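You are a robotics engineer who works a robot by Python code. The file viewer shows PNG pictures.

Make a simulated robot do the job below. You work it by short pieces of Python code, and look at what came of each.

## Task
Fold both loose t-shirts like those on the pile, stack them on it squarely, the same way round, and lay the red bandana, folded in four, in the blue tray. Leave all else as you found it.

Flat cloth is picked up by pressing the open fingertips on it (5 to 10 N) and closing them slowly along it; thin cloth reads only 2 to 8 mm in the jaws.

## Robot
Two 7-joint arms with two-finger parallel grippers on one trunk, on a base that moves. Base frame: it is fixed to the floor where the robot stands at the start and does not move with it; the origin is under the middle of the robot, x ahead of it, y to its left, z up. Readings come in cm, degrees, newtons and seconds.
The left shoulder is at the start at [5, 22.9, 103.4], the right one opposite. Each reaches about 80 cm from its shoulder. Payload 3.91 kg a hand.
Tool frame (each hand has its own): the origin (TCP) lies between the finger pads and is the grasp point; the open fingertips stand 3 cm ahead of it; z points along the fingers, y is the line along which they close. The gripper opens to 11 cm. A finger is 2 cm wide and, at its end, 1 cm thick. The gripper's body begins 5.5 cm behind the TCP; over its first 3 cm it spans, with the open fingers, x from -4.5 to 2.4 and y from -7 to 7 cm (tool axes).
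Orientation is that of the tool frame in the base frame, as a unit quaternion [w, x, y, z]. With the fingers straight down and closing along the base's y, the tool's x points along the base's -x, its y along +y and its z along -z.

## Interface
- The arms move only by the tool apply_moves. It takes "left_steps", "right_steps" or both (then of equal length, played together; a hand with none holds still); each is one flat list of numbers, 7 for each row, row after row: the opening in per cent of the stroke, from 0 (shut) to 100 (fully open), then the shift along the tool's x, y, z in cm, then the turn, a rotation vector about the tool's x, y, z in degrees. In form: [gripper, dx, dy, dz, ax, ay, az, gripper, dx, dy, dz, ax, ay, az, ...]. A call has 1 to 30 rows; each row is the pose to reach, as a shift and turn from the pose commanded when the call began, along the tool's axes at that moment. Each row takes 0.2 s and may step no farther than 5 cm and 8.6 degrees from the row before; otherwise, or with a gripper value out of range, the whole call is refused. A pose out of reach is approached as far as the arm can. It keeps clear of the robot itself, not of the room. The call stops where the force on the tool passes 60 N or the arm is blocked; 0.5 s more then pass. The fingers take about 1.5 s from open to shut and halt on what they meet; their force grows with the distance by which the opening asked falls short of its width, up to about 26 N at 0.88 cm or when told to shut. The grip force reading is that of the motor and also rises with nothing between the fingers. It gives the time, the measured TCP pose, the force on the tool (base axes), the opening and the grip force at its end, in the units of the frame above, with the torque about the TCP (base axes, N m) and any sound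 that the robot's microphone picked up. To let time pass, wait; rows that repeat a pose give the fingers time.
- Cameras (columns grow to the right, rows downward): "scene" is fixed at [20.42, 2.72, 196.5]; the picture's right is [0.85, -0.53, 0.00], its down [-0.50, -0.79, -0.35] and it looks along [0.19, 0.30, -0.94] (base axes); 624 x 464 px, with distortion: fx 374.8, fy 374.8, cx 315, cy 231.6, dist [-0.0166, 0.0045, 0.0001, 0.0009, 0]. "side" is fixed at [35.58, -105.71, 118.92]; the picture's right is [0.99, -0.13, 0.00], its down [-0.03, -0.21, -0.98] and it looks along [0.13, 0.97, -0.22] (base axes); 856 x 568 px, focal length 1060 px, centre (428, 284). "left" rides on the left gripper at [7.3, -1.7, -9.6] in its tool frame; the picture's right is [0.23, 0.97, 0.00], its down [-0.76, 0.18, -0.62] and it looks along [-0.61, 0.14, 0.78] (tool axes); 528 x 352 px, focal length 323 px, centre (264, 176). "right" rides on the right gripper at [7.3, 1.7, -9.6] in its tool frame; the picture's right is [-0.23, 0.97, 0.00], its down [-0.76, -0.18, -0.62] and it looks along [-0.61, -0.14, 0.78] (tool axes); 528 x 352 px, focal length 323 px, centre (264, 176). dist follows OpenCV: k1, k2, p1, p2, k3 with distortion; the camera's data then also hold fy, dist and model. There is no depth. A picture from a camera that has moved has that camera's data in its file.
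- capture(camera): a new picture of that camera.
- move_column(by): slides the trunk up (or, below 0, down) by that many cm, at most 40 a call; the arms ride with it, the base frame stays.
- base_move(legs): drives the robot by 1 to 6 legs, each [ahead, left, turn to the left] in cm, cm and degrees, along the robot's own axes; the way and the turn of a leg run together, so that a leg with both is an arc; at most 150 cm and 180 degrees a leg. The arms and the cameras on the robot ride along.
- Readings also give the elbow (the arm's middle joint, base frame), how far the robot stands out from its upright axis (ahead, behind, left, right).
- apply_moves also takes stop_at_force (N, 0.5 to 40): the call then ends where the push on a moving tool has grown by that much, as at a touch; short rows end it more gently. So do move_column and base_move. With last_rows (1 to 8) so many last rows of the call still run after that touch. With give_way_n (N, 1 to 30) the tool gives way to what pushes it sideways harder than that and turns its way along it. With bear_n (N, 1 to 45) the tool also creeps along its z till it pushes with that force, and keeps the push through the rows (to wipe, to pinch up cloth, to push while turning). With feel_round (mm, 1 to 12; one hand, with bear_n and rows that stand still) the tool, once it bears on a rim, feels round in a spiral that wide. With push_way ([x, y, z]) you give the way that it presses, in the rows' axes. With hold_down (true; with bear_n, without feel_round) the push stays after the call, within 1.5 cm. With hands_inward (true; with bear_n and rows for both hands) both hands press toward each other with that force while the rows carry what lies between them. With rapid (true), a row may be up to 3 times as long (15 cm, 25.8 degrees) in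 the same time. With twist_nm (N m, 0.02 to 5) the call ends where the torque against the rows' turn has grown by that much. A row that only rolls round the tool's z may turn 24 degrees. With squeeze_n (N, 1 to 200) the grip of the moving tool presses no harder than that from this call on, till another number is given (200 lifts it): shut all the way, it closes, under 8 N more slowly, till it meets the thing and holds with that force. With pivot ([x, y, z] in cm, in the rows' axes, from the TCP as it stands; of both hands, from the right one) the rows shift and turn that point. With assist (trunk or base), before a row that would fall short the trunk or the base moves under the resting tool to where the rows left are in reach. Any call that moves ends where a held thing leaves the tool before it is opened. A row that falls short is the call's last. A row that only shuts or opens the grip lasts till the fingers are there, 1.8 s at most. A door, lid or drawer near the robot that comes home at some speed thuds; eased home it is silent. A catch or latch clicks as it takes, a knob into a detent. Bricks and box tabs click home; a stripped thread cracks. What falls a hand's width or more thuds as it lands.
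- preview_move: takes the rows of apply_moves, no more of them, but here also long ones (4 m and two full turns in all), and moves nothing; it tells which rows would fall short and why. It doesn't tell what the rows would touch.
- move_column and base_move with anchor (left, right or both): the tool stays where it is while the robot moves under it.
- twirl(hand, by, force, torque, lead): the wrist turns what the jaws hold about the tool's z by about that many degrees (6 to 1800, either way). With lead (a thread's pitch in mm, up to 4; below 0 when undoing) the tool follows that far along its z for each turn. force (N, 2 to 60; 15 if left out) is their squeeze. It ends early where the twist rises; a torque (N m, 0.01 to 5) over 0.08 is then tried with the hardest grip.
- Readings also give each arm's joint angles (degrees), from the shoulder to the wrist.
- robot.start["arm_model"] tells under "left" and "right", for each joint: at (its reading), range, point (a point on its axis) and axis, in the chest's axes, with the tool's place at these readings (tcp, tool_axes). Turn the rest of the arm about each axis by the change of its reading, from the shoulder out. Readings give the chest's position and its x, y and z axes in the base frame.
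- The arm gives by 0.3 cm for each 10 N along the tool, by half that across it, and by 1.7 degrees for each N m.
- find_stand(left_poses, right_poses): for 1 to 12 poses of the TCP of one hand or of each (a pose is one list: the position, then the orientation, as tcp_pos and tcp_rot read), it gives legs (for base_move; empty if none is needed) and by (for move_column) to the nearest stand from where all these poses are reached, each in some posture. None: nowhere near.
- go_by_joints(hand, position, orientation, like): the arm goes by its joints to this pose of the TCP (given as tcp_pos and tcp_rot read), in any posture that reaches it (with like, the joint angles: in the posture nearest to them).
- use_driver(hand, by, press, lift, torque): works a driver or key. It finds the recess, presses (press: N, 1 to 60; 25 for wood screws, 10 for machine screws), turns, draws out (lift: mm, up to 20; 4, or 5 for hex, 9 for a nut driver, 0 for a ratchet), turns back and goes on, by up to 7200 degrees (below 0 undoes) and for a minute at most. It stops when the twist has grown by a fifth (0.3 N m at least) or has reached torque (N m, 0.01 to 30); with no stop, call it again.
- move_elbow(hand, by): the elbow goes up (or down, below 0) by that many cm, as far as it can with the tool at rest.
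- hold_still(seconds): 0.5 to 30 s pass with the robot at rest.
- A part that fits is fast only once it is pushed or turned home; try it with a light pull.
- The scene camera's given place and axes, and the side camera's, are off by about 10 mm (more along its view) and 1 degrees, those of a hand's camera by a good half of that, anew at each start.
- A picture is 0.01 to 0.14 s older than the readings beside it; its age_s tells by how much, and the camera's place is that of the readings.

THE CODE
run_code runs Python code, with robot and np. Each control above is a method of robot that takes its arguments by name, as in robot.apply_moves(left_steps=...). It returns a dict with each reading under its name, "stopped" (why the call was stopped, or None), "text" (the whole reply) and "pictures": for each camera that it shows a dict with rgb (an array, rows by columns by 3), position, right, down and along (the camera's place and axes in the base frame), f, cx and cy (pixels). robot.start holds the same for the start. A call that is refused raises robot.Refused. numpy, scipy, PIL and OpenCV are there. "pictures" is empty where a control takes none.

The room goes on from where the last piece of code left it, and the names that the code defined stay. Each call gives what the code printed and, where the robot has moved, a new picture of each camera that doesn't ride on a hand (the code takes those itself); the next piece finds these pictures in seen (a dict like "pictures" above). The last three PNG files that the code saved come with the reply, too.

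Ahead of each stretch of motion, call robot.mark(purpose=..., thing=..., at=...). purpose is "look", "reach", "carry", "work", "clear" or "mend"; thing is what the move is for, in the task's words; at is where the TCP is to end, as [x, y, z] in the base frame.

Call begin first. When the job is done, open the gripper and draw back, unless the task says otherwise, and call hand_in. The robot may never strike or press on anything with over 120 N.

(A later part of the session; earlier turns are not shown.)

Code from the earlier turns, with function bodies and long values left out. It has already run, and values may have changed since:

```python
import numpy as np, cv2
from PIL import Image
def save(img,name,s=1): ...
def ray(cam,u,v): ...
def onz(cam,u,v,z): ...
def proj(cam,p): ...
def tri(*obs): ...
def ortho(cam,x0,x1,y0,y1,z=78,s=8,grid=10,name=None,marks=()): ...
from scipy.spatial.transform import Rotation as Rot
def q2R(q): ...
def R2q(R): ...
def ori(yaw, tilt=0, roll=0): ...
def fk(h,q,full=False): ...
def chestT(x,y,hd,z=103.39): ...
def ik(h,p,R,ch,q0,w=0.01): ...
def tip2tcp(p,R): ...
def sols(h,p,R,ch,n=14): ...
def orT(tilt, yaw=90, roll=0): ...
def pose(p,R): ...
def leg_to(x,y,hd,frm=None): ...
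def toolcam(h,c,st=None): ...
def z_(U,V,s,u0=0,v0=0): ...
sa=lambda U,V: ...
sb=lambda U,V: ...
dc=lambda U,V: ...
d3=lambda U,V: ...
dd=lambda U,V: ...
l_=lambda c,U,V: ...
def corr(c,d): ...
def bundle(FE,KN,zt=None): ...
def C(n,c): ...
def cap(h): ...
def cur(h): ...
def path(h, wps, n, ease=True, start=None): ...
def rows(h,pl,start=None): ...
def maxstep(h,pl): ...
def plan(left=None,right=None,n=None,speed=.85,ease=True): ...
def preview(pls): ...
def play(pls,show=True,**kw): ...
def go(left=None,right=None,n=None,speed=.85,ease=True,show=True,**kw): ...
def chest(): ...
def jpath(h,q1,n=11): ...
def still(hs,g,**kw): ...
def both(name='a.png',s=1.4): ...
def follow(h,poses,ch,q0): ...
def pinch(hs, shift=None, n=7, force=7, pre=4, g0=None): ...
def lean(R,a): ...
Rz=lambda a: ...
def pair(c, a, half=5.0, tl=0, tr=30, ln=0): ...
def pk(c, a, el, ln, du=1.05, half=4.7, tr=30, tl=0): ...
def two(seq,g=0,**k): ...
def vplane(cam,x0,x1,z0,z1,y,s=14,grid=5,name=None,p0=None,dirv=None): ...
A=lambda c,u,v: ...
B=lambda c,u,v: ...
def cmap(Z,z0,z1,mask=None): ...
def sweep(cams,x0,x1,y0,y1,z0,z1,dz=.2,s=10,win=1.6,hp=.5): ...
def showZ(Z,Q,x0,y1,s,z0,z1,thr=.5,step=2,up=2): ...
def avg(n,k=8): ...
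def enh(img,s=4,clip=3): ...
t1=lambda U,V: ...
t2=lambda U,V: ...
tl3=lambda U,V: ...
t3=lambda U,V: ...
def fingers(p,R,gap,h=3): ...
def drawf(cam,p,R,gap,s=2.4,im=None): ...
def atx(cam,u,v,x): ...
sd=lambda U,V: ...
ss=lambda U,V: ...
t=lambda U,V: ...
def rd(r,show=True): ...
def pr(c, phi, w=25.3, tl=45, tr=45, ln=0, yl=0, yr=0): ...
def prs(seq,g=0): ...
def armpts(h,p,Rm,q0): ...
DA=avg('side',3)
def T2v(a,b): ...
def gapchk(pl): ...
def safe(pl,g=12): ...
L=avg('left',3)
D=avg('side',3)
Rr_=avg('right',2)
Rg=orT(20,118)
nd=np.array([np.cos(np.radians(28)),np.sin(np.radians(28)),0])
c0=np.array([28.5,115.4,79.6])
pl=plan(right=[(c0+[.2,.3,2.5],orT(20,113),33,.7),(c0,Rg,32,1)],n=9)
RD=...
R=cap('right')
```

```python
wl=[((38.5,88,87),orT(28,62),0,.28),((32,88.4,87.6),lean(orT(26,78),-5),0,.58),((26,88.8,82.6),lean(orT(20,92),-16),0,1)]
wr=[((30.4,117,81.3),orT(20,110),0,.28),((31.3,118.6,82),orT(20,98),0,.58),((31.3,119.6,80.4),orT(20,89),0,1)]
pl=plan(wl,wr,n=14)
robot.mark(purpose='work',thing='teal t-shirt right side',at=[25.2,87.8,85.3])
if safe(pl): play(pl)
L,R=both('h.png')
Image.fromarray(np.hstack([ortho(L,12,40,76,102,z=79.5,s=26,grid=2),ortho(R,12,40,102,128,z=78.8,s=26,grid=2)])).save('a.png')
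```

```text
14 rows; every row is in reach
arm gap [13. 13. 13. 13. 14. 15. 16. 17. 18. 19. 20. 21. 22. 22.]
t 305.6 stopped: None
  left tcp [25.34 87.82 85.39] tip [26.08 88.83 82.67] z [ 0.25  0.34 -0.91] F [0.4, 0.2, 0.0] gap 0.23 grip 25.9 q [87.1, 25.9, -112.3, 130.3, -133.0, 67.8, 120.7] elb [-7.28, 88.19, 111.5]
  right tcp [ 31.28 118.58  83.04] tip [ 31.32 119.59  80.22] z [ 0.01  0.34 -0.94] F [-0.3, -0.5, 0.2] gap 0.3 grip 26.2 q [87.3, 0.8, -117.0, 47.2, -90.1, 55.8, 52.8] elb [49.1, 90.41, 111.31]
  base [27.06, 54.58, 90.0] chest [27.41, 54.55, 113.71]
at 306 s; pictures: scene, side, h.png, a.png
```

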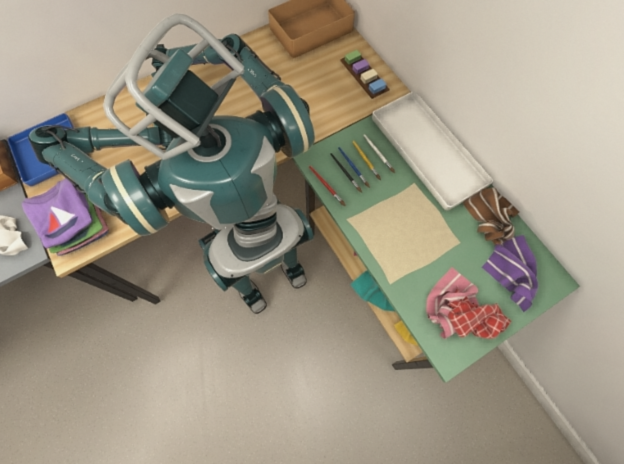

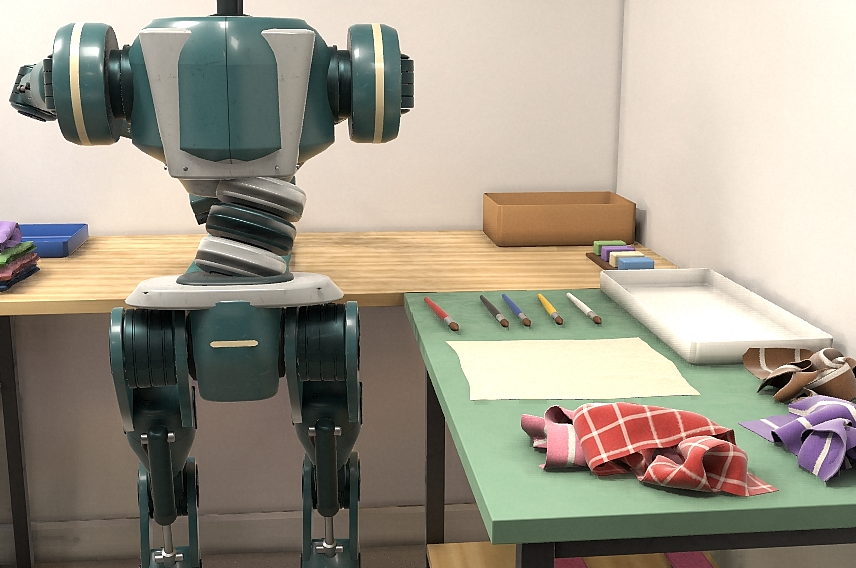

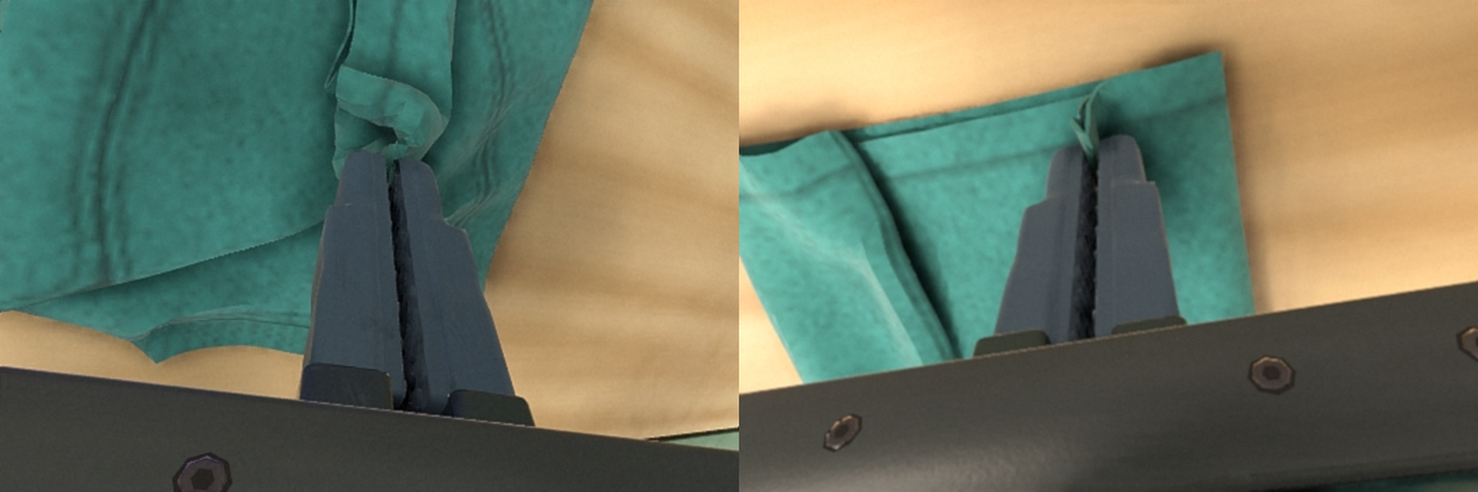

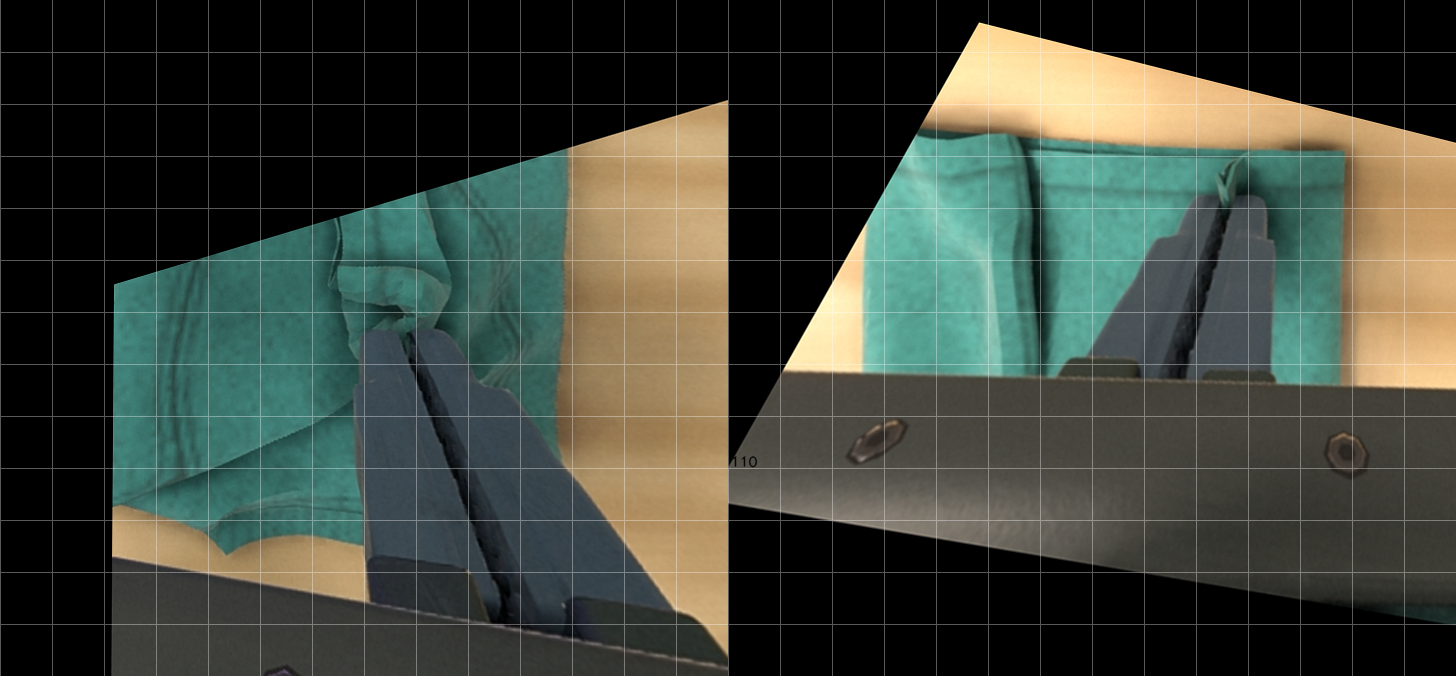

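```python
pl_,Rl=cur('left');pr_,Rr=cur('right')
robot.mark(purpose='clear',thing='teal t-shirt right side',at=[21.5,91,92])
wl=[(pl_+[-.5,0,-.5],Rl,12,.25),(pl_+[-1.6,0,-.5],Rl,28,.6),(pl_+[-3,.5,2.5],Rl,34,1)]
wr=[(pr_+[-.6,0,0],Rr,12,.25),(pr_+[-1.7,0,.1],Rr,28,.6),(pr_+[-2.2,0,2.5],Rr,34,1)]
pl=plan(wl,wr,n=7,ease=False)
if safe(pl):
    play(pl,show=False)
    wl=[((19,97,91),orT(22,70),34,.35),((17.5,112,90),orT(28,42),34,.72),((20,120.3,85),orT(30,30),34,1)]
    wr=[((32,119,86),orT(24,112),34,.35),((33,120,86),orT(29,140),34,.72),((32,120,85),orT(30,150),34,1)]
    pl=plan(wl,wr,n=16)
    robot.mark(purpose='reach',thing='teal t-shirt hem',at=[18.7,119.5,87.6])
    if safe(pl,11): play(pl)
L,R=both('h.png')
Image.fromarray(np.hstack([ortho(L,10,38,104,130,z=78.8,s=26,grid=2),ortho(R,14,42,104,130,z=78.8,s=26,grid=2)])).save('a.png')
```

```text
7 rows; every row is in reach
arm gap [22. 22. 22. 22. 22. 22. 22.]
16 rows; every row is in reach
arm gap [22. 22. 21. 21. 20. 20. 20. 20. 20. 18. 17. 16. 14. 13. 12. 12.]
t 311.1 stopped: None
  left tcp [ 18.67 119.53  87.82] tip [ 19.97 120.3   85.23] z [ 0.43  0.26 -0.86] F [0.2, 0.4, 0.2] gap 3.73 grip 0.0 q [84.1, 20.4, -98.5, 54.1, -72.3, 51.4, -32.9] elb [-4.41, 89.22, 110.3]
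  right tcp [ 33.33 119.27  87.54] tip [ 32.04 120.02  84.94] z [-0.43  0.25 -0.87] F [-0.6, -0.4, -0.2] gap 3.7 grip 0.1 q [83.6, 16.3, -98.1, 52.1, -73.7, 51.6, -30.4] elb [57.21, 89.59, 109.98]
  base [27.06, 54.58, 90.0] chest [27.4, 54.55, 113.68]
at 311 s; pictures: scene, side, h.png, a.png
```

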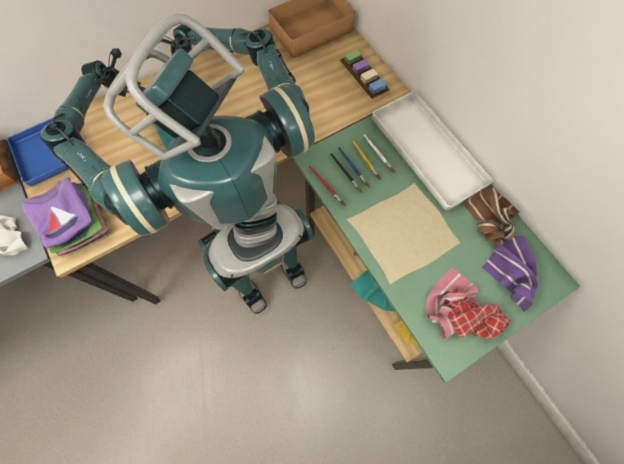

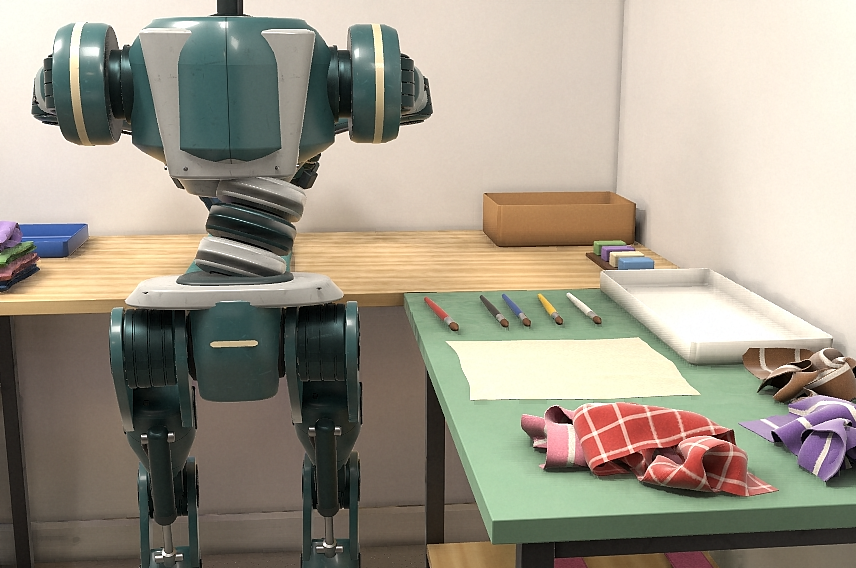

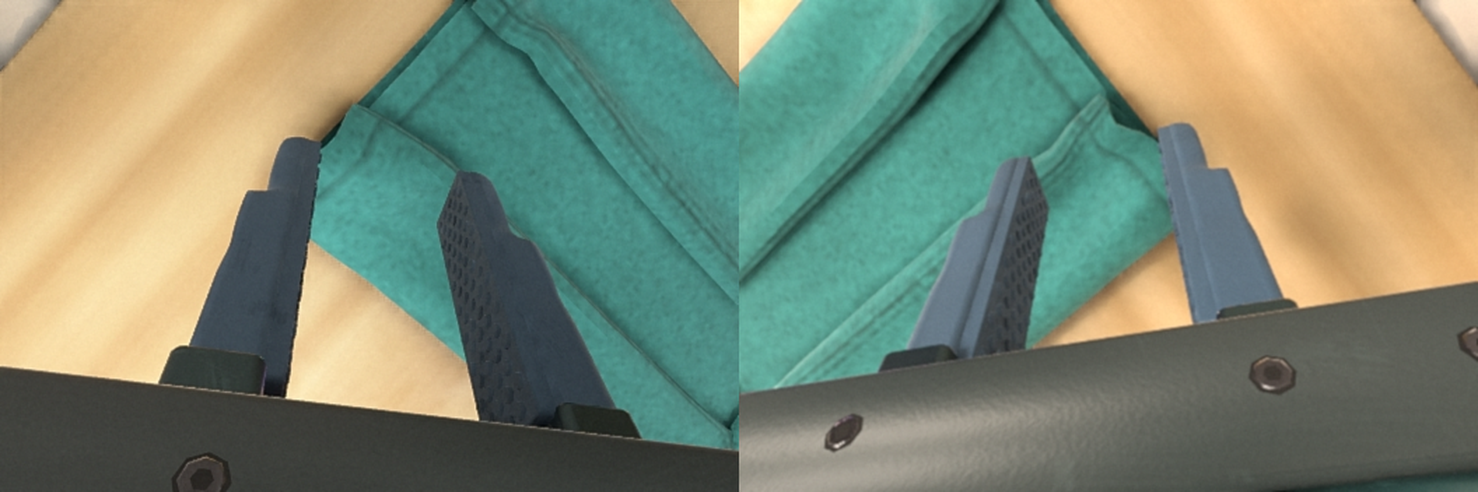

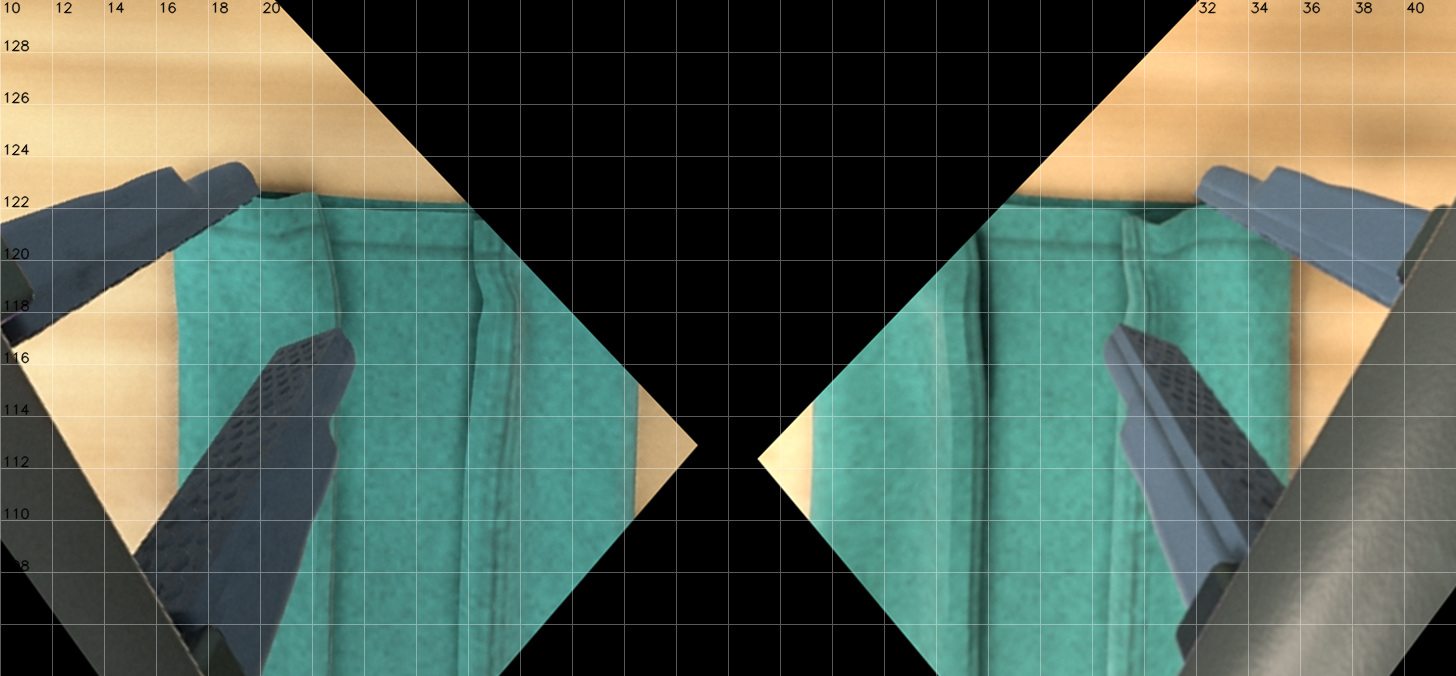

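```python
def rollh(Rm,yaw,a): return Rot.from_rotvec(np.radians(a)*np.array([np.cos(np.radians(yaw)),np.sin(np.radians(yaw)),0])).as_matrix()@Rm
RL=rollh(orT(30,30),30,-5);RR=rollh(orT(30,150),150,5)
dL=np.array([-.5,.866,0]);dR=np.array([.5,.866,0])
pl=plan(left=[((18.9,121.6,84.9),RL,39)],right=[((33.5,121.1,84.9),RR,39)],n=4)
robot.mark(purpose='reach',thing='teal t-shirt hem',at=[17.8,121,81.8])
if safe(pl,11):
    play(pl,show=False)
    r=rd(robot.move_column(by=-5))
    LD,RD=both('g.png')
    r=pinch(['left','right'],{'left':-2.1*dL,'right':-2.1*dR},force=6)
L,R=both('h.png')
```

```text
4 rows; every row is in reach
arm gap [13. 13. 14. 15.]
t 313.5 stopped: None
  left tcp [ 17.49 121.02  82.65] tip [ 18.89 121.58  80.06] z [ 0.47  0.19 -0.86] F [0.2, 0.0, 0.0] gap 4.32 grip 0.1 q [81.9, 15.1, -94.5, 38.7, -65.8, 59.5, -43.5] elb [-1.51, 89.69, 104.39]
  right tcp [ 34.88 120.42  82.62] tip [ 33.46 120.98  80.04] z [-0.47  0.19 -0.86] F [-0.5, -0.1, -0.5] gap 4.23 grip 0.2 q [81.5, 13.5, -93.7, 40.7, -68.1, 58.2, -40.2] elb [55.69, 89.7, 104.21]
  base [27.06, 54.58, 90.0] chest [27.43, 54.53, 108.88]
t 316.4 stopped: None
  left tcp [ 19.25 119.63  81.47] tip [ 20.65 120.2   78.88] z [ 0.47  0.19 -0.86] F [-0.5, 1.8, 5.7] gap 0.48 grip 5.9 q [81.2, 16.4, -96.0, 45.2, -67.8, 55.6, -38.4] elb [-2.2, 89.5, 104.11]
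  right tcp [ 33.22 119.02  81.7 ] tip [ 31.8  119.6   79.12] z [-0.47  0.19 -0.86] F [-0.7, 1.0, 5.8] gap 0.41 grip 26.2 q [80.9, 14.7, -95.1, 46.8, -70.0, 54.7, -35.0] elb [56.28, 89.59, 103.91]
  base [27.06, 54.59, 90.0] chest [27.44, 54.48, 108.91]
at 317 s; pictures: scene, side, g.png, h.png
```

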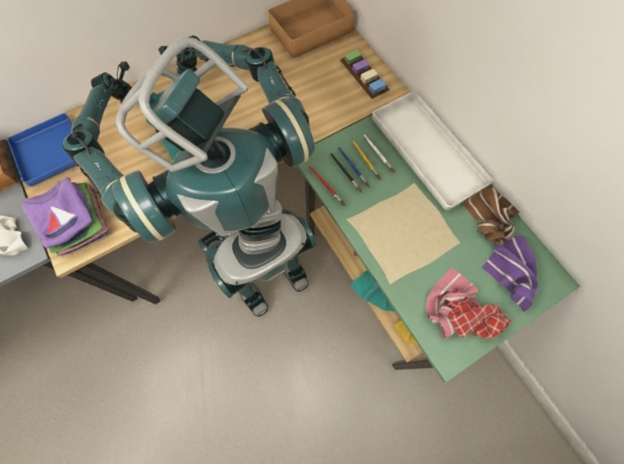

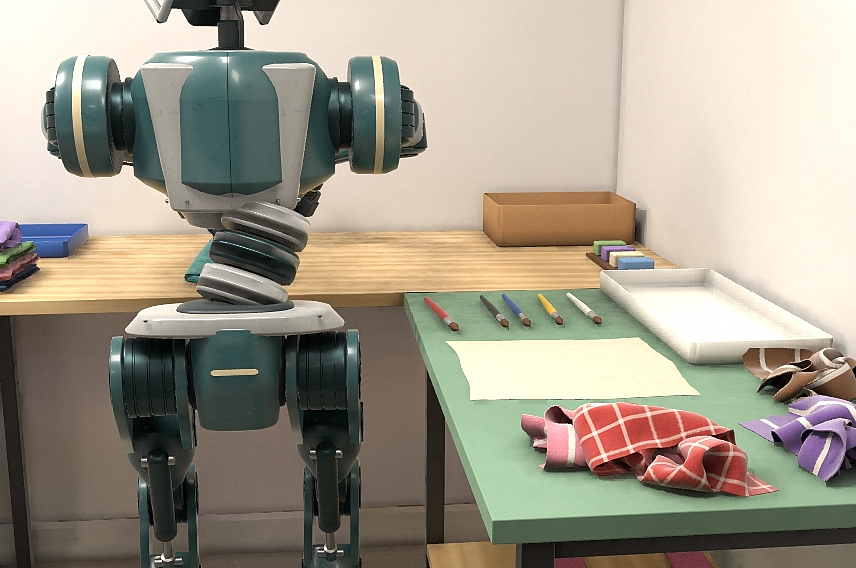

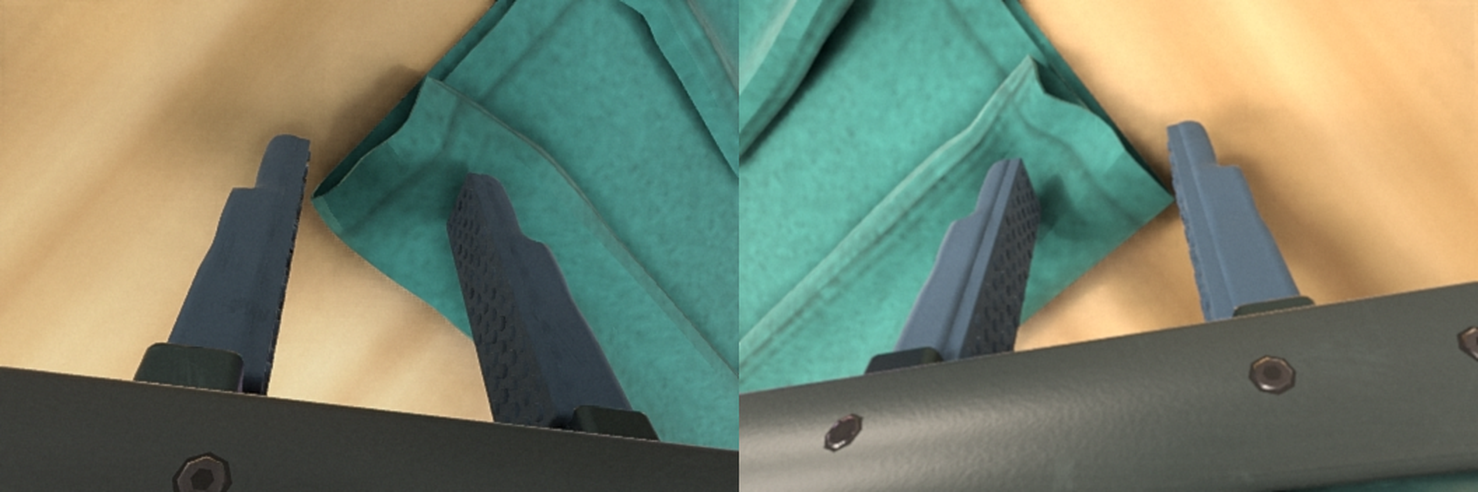

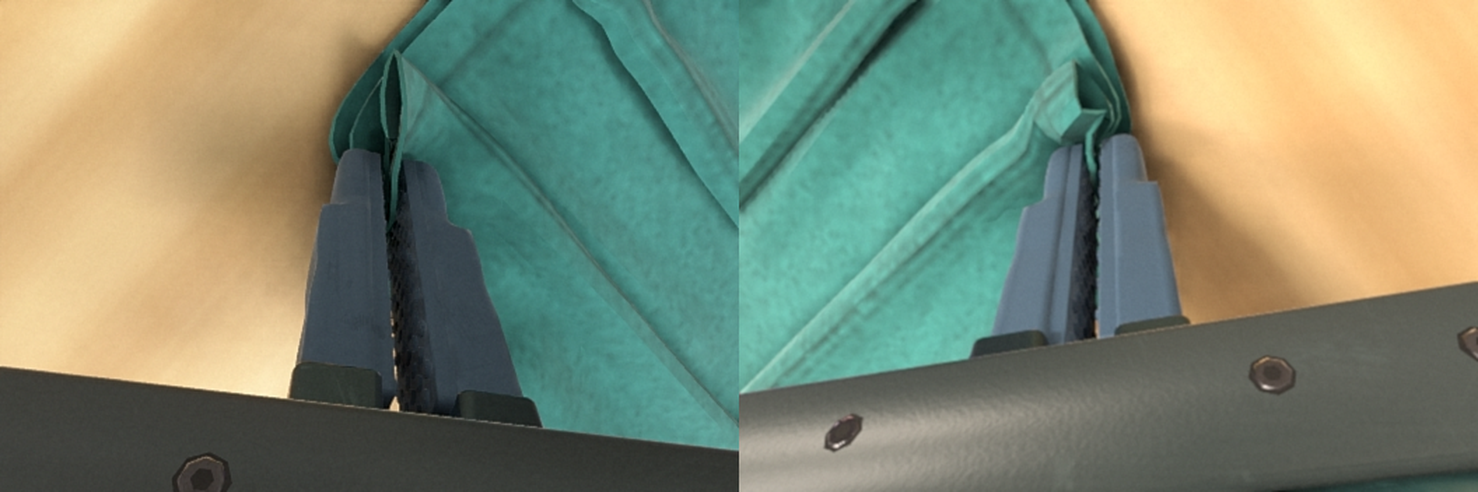

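```python
pts=[(117.6,84,24,29,.14),(110,91.5,10,28,.36),(101.5,94.5,0,27,.54),(92,90.5,-6,26,.75),(83.7,82.3,-10,25,1)]
wl=[((20.6-.8*t,y+.3,z),orT(tl,yw),0,t) for y,z,yw,tl,t in pts]
wr=[((31.85-.8*t,y-.3,z),orT(tl,180-yw),0,t) for y,z,yw,tl,t in pts]
pl=plan(wl,wr,n=22)
robot.mark(purpose='work',thing='teal t-shirt cross fold',at=[18.6,84.2,85])
if safe(pl,10.3): play(pl)
L,R=both('h.png')
Image.fromarray(np.hstack([ortho(L,10,38,74,104,z=80,s=26,grid=2),ortho(R,14,42,74,104,z=80,s=26,grid=2)])).save('a.png')
```

```text
22 rows; every row is in reach
arm gap [11. 11. 11. 11. 11. 11. 10. 10. 10. 10. 10. 10. 10.  9.  9.  9.  9.  9.
  9.  9.  9.  9.]
at 317 s; pictures: scene, side, h.png, a.png
```

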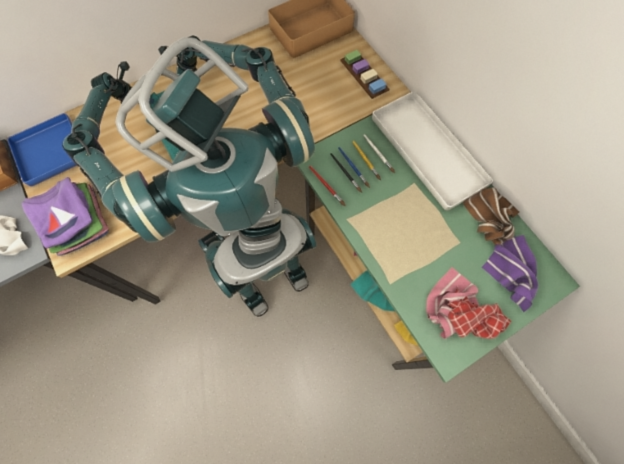

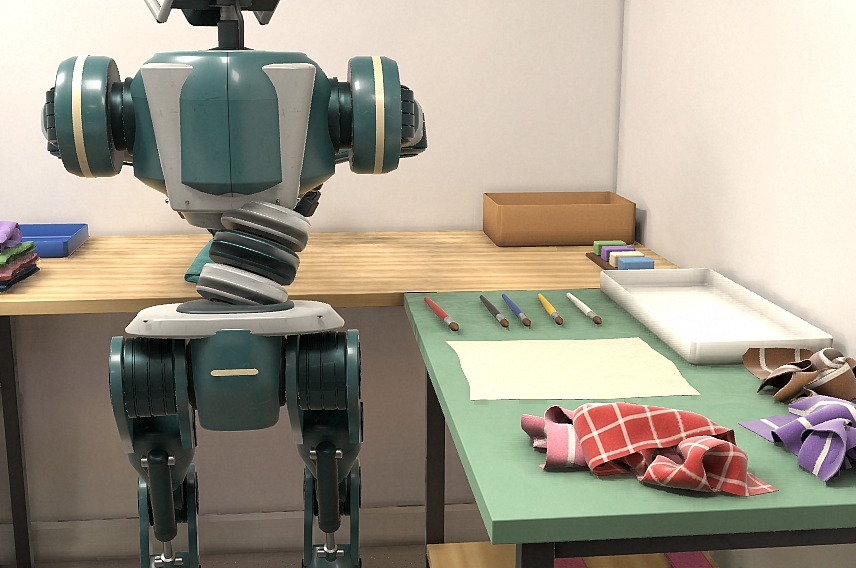

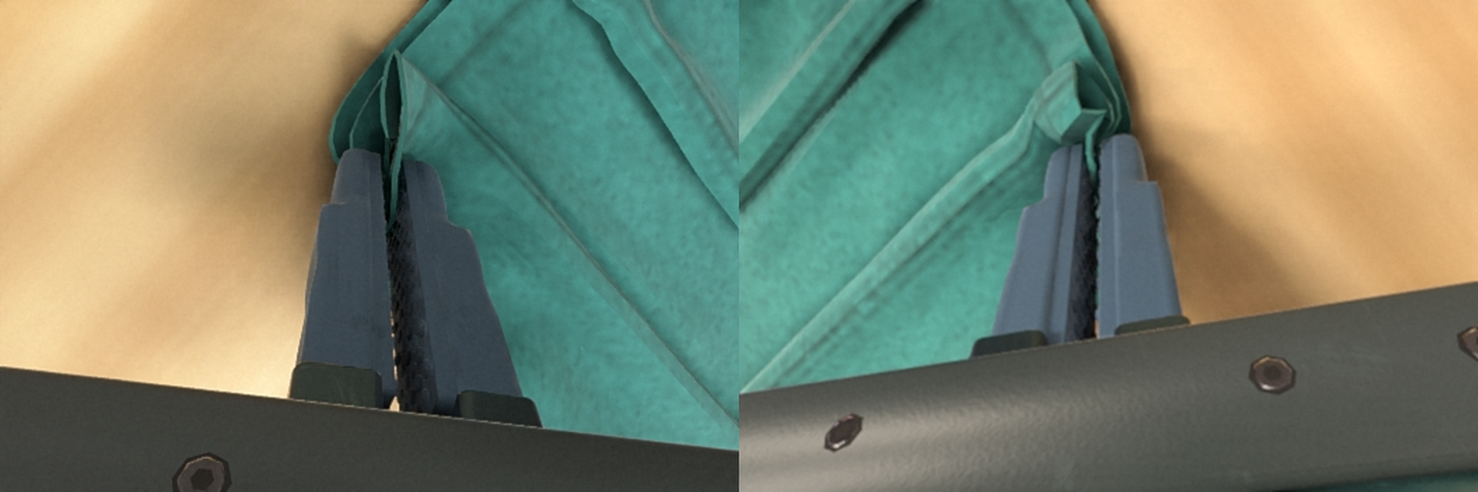

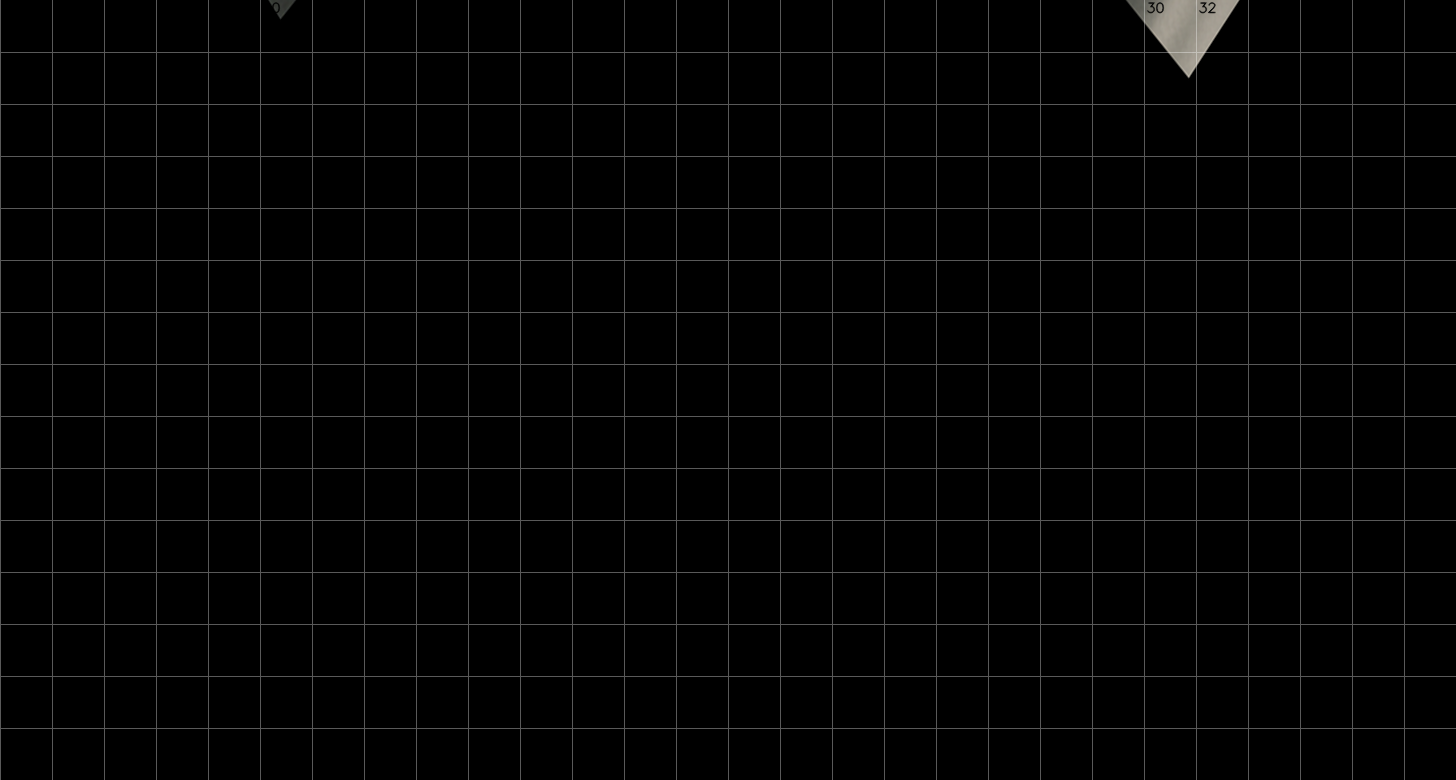

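```python
pts=[(117.6,84,24,31,.14),(110,91.5,10,32,.36),(101.5,94.5,0,33,.54),(92,90.5,-6,33,.75),(83.7,82.5,-10,33,1)]
wl=[((20.5-.8*t,y+.3,z),orT(tl,yw),0,t) for y,z,yw,tl,t in pts]
wr=[((31.95-.8*t,y-.3,z),orT(tl,180-yw),0,t) for y,z,yw,tl,t in pts]
pl=plan(wl,wr,n=22)
robot.mark(purpose='work',thing='teal t-shirt cross fold',at=[18.1,84.3,85])
if safe(pl,10.8): play(pl)
L,R=both('h.png')
Image.fromarray(np.hstack([ortho(L,10,38,74,104,z=80,s=26,grid=2),ortho(R,14,42,74,104,z=80,s=26,grid=2)])).save('a.png')
```

```text
22 rows; every row is in reach
arm gap [11. 11. 11. 11. 11. 12. 11. 11. 11. 11. 11. 11. 11. 11. 11. 11. 11. 11.
 11. 11. 11. 11.]
t 321.3 stopped: None
  left tcp [18.17 84.19 84.82] tip [19.78 83.9  82.3 ] z [ 0.54 -0.1  -0.84] F [0.3, 0.4, 0.0] gap 0.46 grip 5.7 q [85.4, 57.1, -103.3, 133.5, -88.2, 49.4, -28.7] elb [-20.4, 77.99, 106.69]
  right tcp [32.9  83.63 84.85] tip [31.29 83.33 82.34] z [-0.54 -0.1  -0.84] F [-0.6, -0.1, -0.2] gap 0.39 grip 25.7 q [85.2, 48.5, -102.9, 132.6, -92.6, 48.6, -19.5] elb [72.29, 81.29, 106.4]
  base [27.06, 54.58, 90.0] chest [27.43, 54.55, 108.66]
at 323 s; pictures: scene, side, h.png, a.png
```

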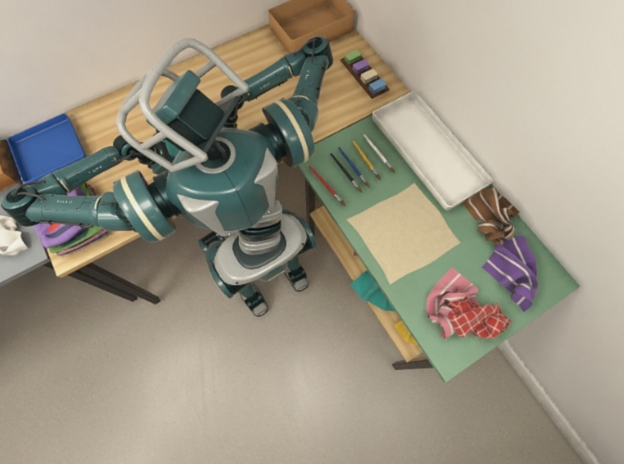

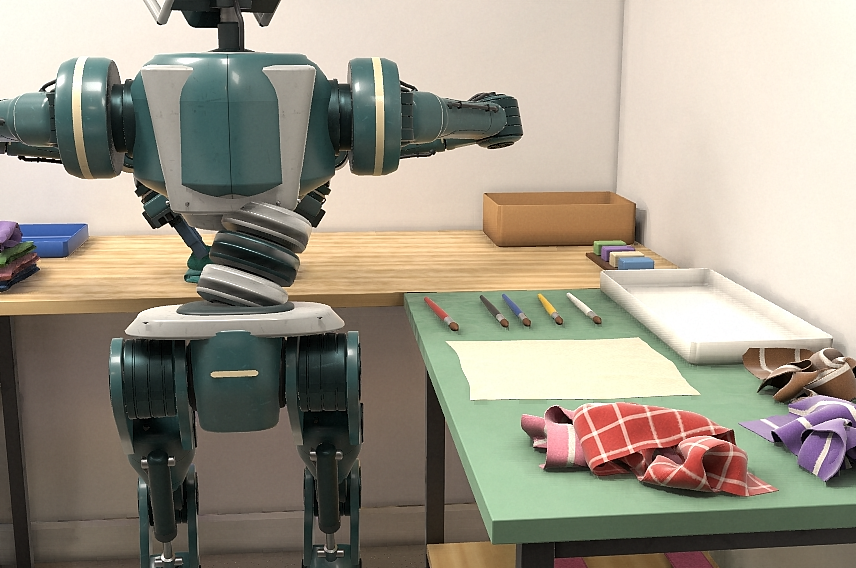

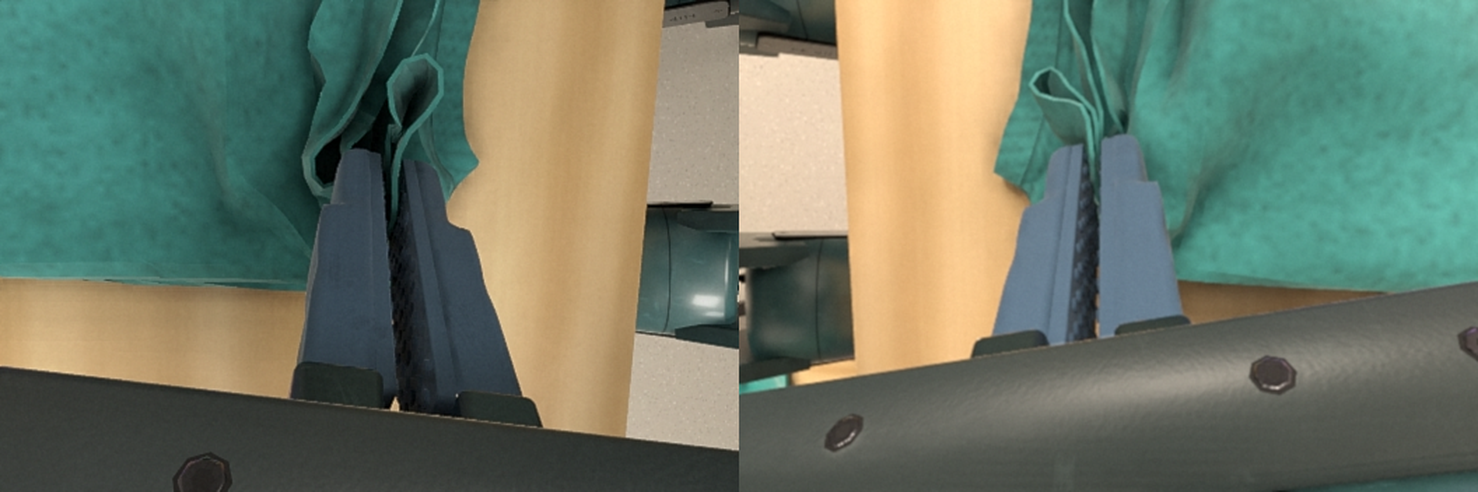

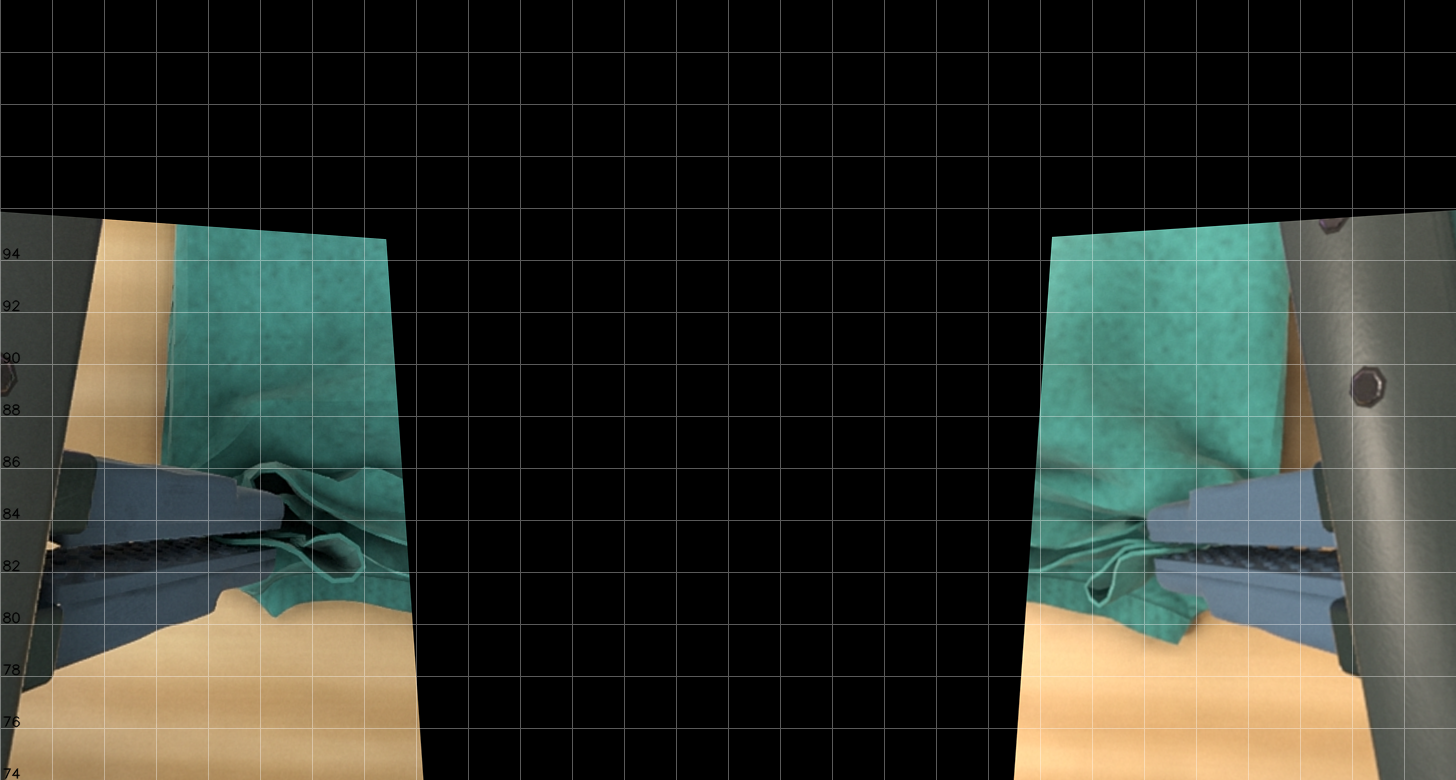

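```python
pl_,Rl=cur('left');pr_,Rr=cur('right')
robot.mark(purpose='clear',thing='teal t-shirt hem',at=[18.2,82,88])
seq=[([0,1,.2],0,.18),([0,.6,.1],14,.34),([0,-.6,.1],30,.56),([0,-2.6,1.3],34,.8),([0,-2,4.5],36,1)]
pl=plan([(pl_+d,Rl,g,t) for d,g,t in seq],[(pr_+d,Rr,g,t) for d,g,t in seq],n=10,ease=False)
if safe(pl,10.5):
    play(pl,show=False)
    pl=plan([((19.5,91,94),orT(36,0),40)],[((31.7,90.5,94),orT(36,180),40)],n=8)
    robot.mark(purpose='reach',thing='teal t-shirt fold',at=[17.7,91,96.4])
    if safe(pl,10.5): play(pl)
L,R=both('h.png')
Image.fromarray(np.hstack([ortho(L,10,38,74,106,z=80.3,s=26,grid=2),ortho(R,14,42,74,106,z=80.3,s=26,grid=2)])).save('a.png')
```

```text
10 rows; every row is in reach
arm gap [12. 12. 12. 12. 12. 12. 12. 12. 12. 12.]
8 rows; every row is in reach
arm gap [12. 12. 12. 12. 12. 12. 12. 12.]
t 328.8 stopped: None
  left tcp [17.75 91.09 96.36] tip [19.5  91.08 93.93] z [ 0.58 -0.   -0.81] F [0.0, 0.3, 0.0] gap 4.32 grip 0.0 q [96.5, 57.2, -91.2, 124.9, -69.5, 58.7, -25.9] elb [-20.4, 78.0, 110.8]
  right tcp [33.47 90.53 96.44] tip [31.72 90.53 94.01] z [-0.58 -0.   -0.81] F [-0.2, -0.7, 0.1] gap 4.32 grip 0.0 q [97.1, 50.2, -91.5, 125.0, -73.3, 56.4, -18.8] elb [72.89, 80.7, 111.28]
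  base [27.06, 54.58, 90.0] chest [27.44, 54.55, 108.73]
at 329 s; pictures: scene, side, h.png, a.png
```

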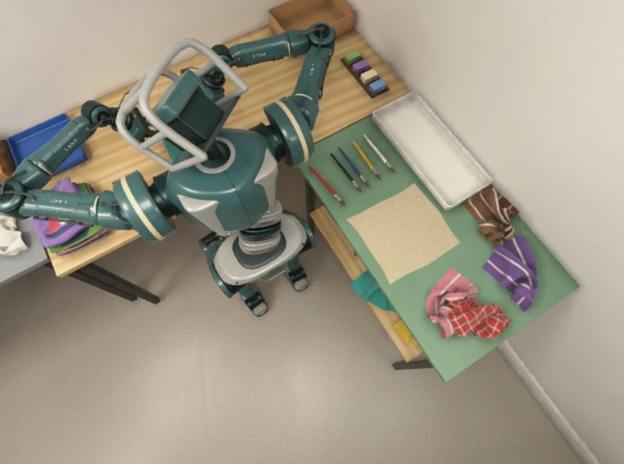

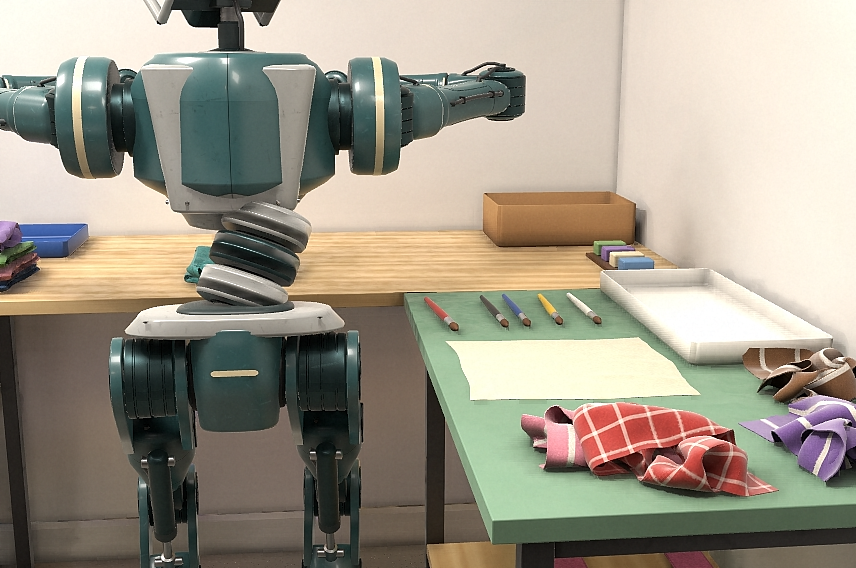

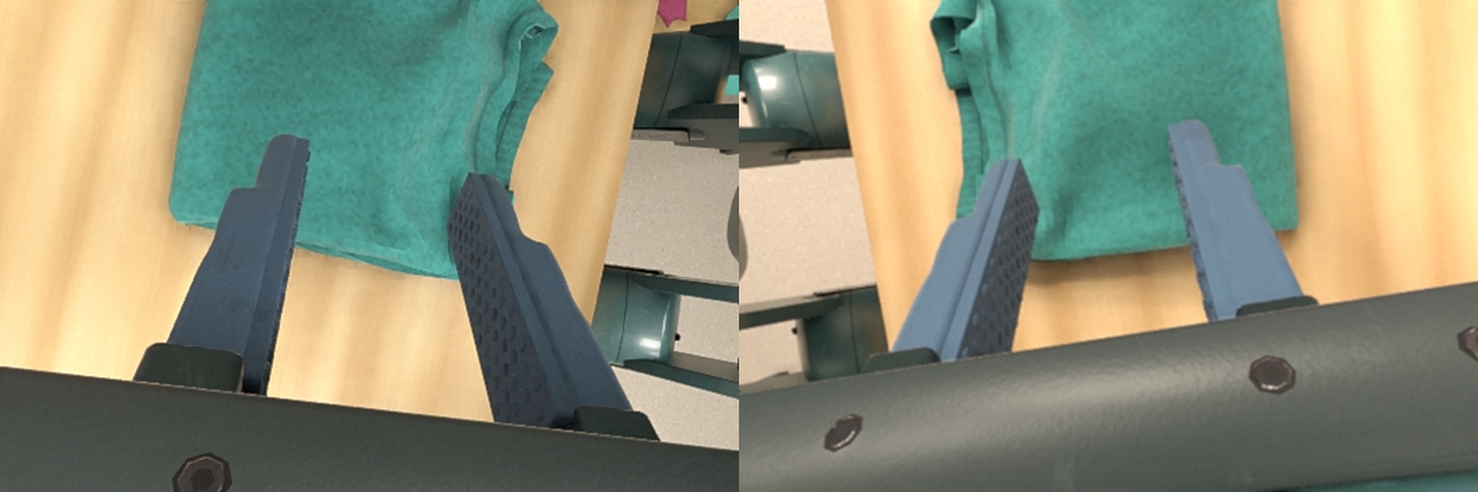

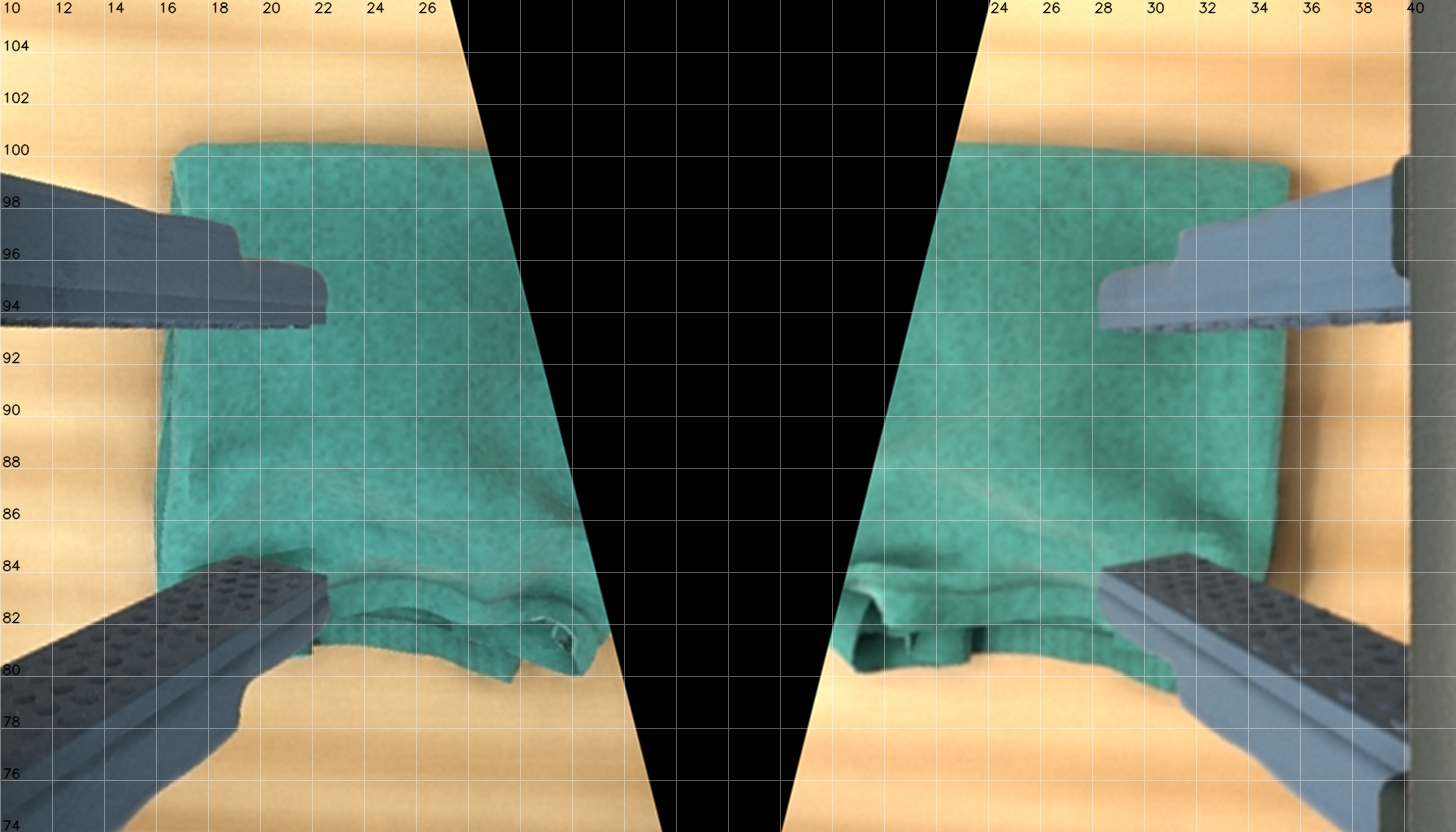

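```python
RL=rollh(orT(33,-2),-2,-7);RR=rollh(orT(33,178),178,7)
wl=[((19,98.5,84.5),RL,42,.62),((19.7,98.9,80.4),RL,42,1)]
wr=[((33,98,84.5),RR,42,.62),((32.3,98.35,80.4),RR,42,1)]
pl=plan(wl,wr,n=10)
robot.mark(purpose='reach',thing='teal t-shirt fold',at=[18.7,99,82])
if safe(pl,10.5):
    play(pl,show=False)
    LD,RD=both('g.png')
    r=pinch(['left','right'],{'left':[0,-1.6,0],'right':[0,-1.6,0]},force=7,pre=5)
L,R=both('h.png')
```

```text
10 rows; every row is in reach
arm gap [12. 13. 13. 14. 14. 14. 14. 13. 13. 13.]
t 334.6 stopped: None
  left tcp [19.25 97.54 81.57] tip [20.89 97.19 79.08] z [ 0.55 -0.12 -0.83] F [-0.3, 2.4, 7.7] gap 0.76 grip 24.4 q [80.6, 43.2, -98.5, 100.6, -71.6, 53.7, -42.7] elb [-15.18, 83.22, 104.49]
  right tcp [32.75 97.03 81.79] tip [31.08 96.8  79.31] z [-0.56 -0.08 -0.83] F [-1.2, 1.9, 9.0] gap 0.74 grip 23.8 q [80.2, 40.0, -98.1, 102.7, -77.0, 50.7, -32.5] elb [68.79, 84.1, 104.2]
  base [27.06, 54.59, 90.0] chest [27.42, 54.47, 108.74]
at 335 s; pictures: scene, side, g.png, h.png
```

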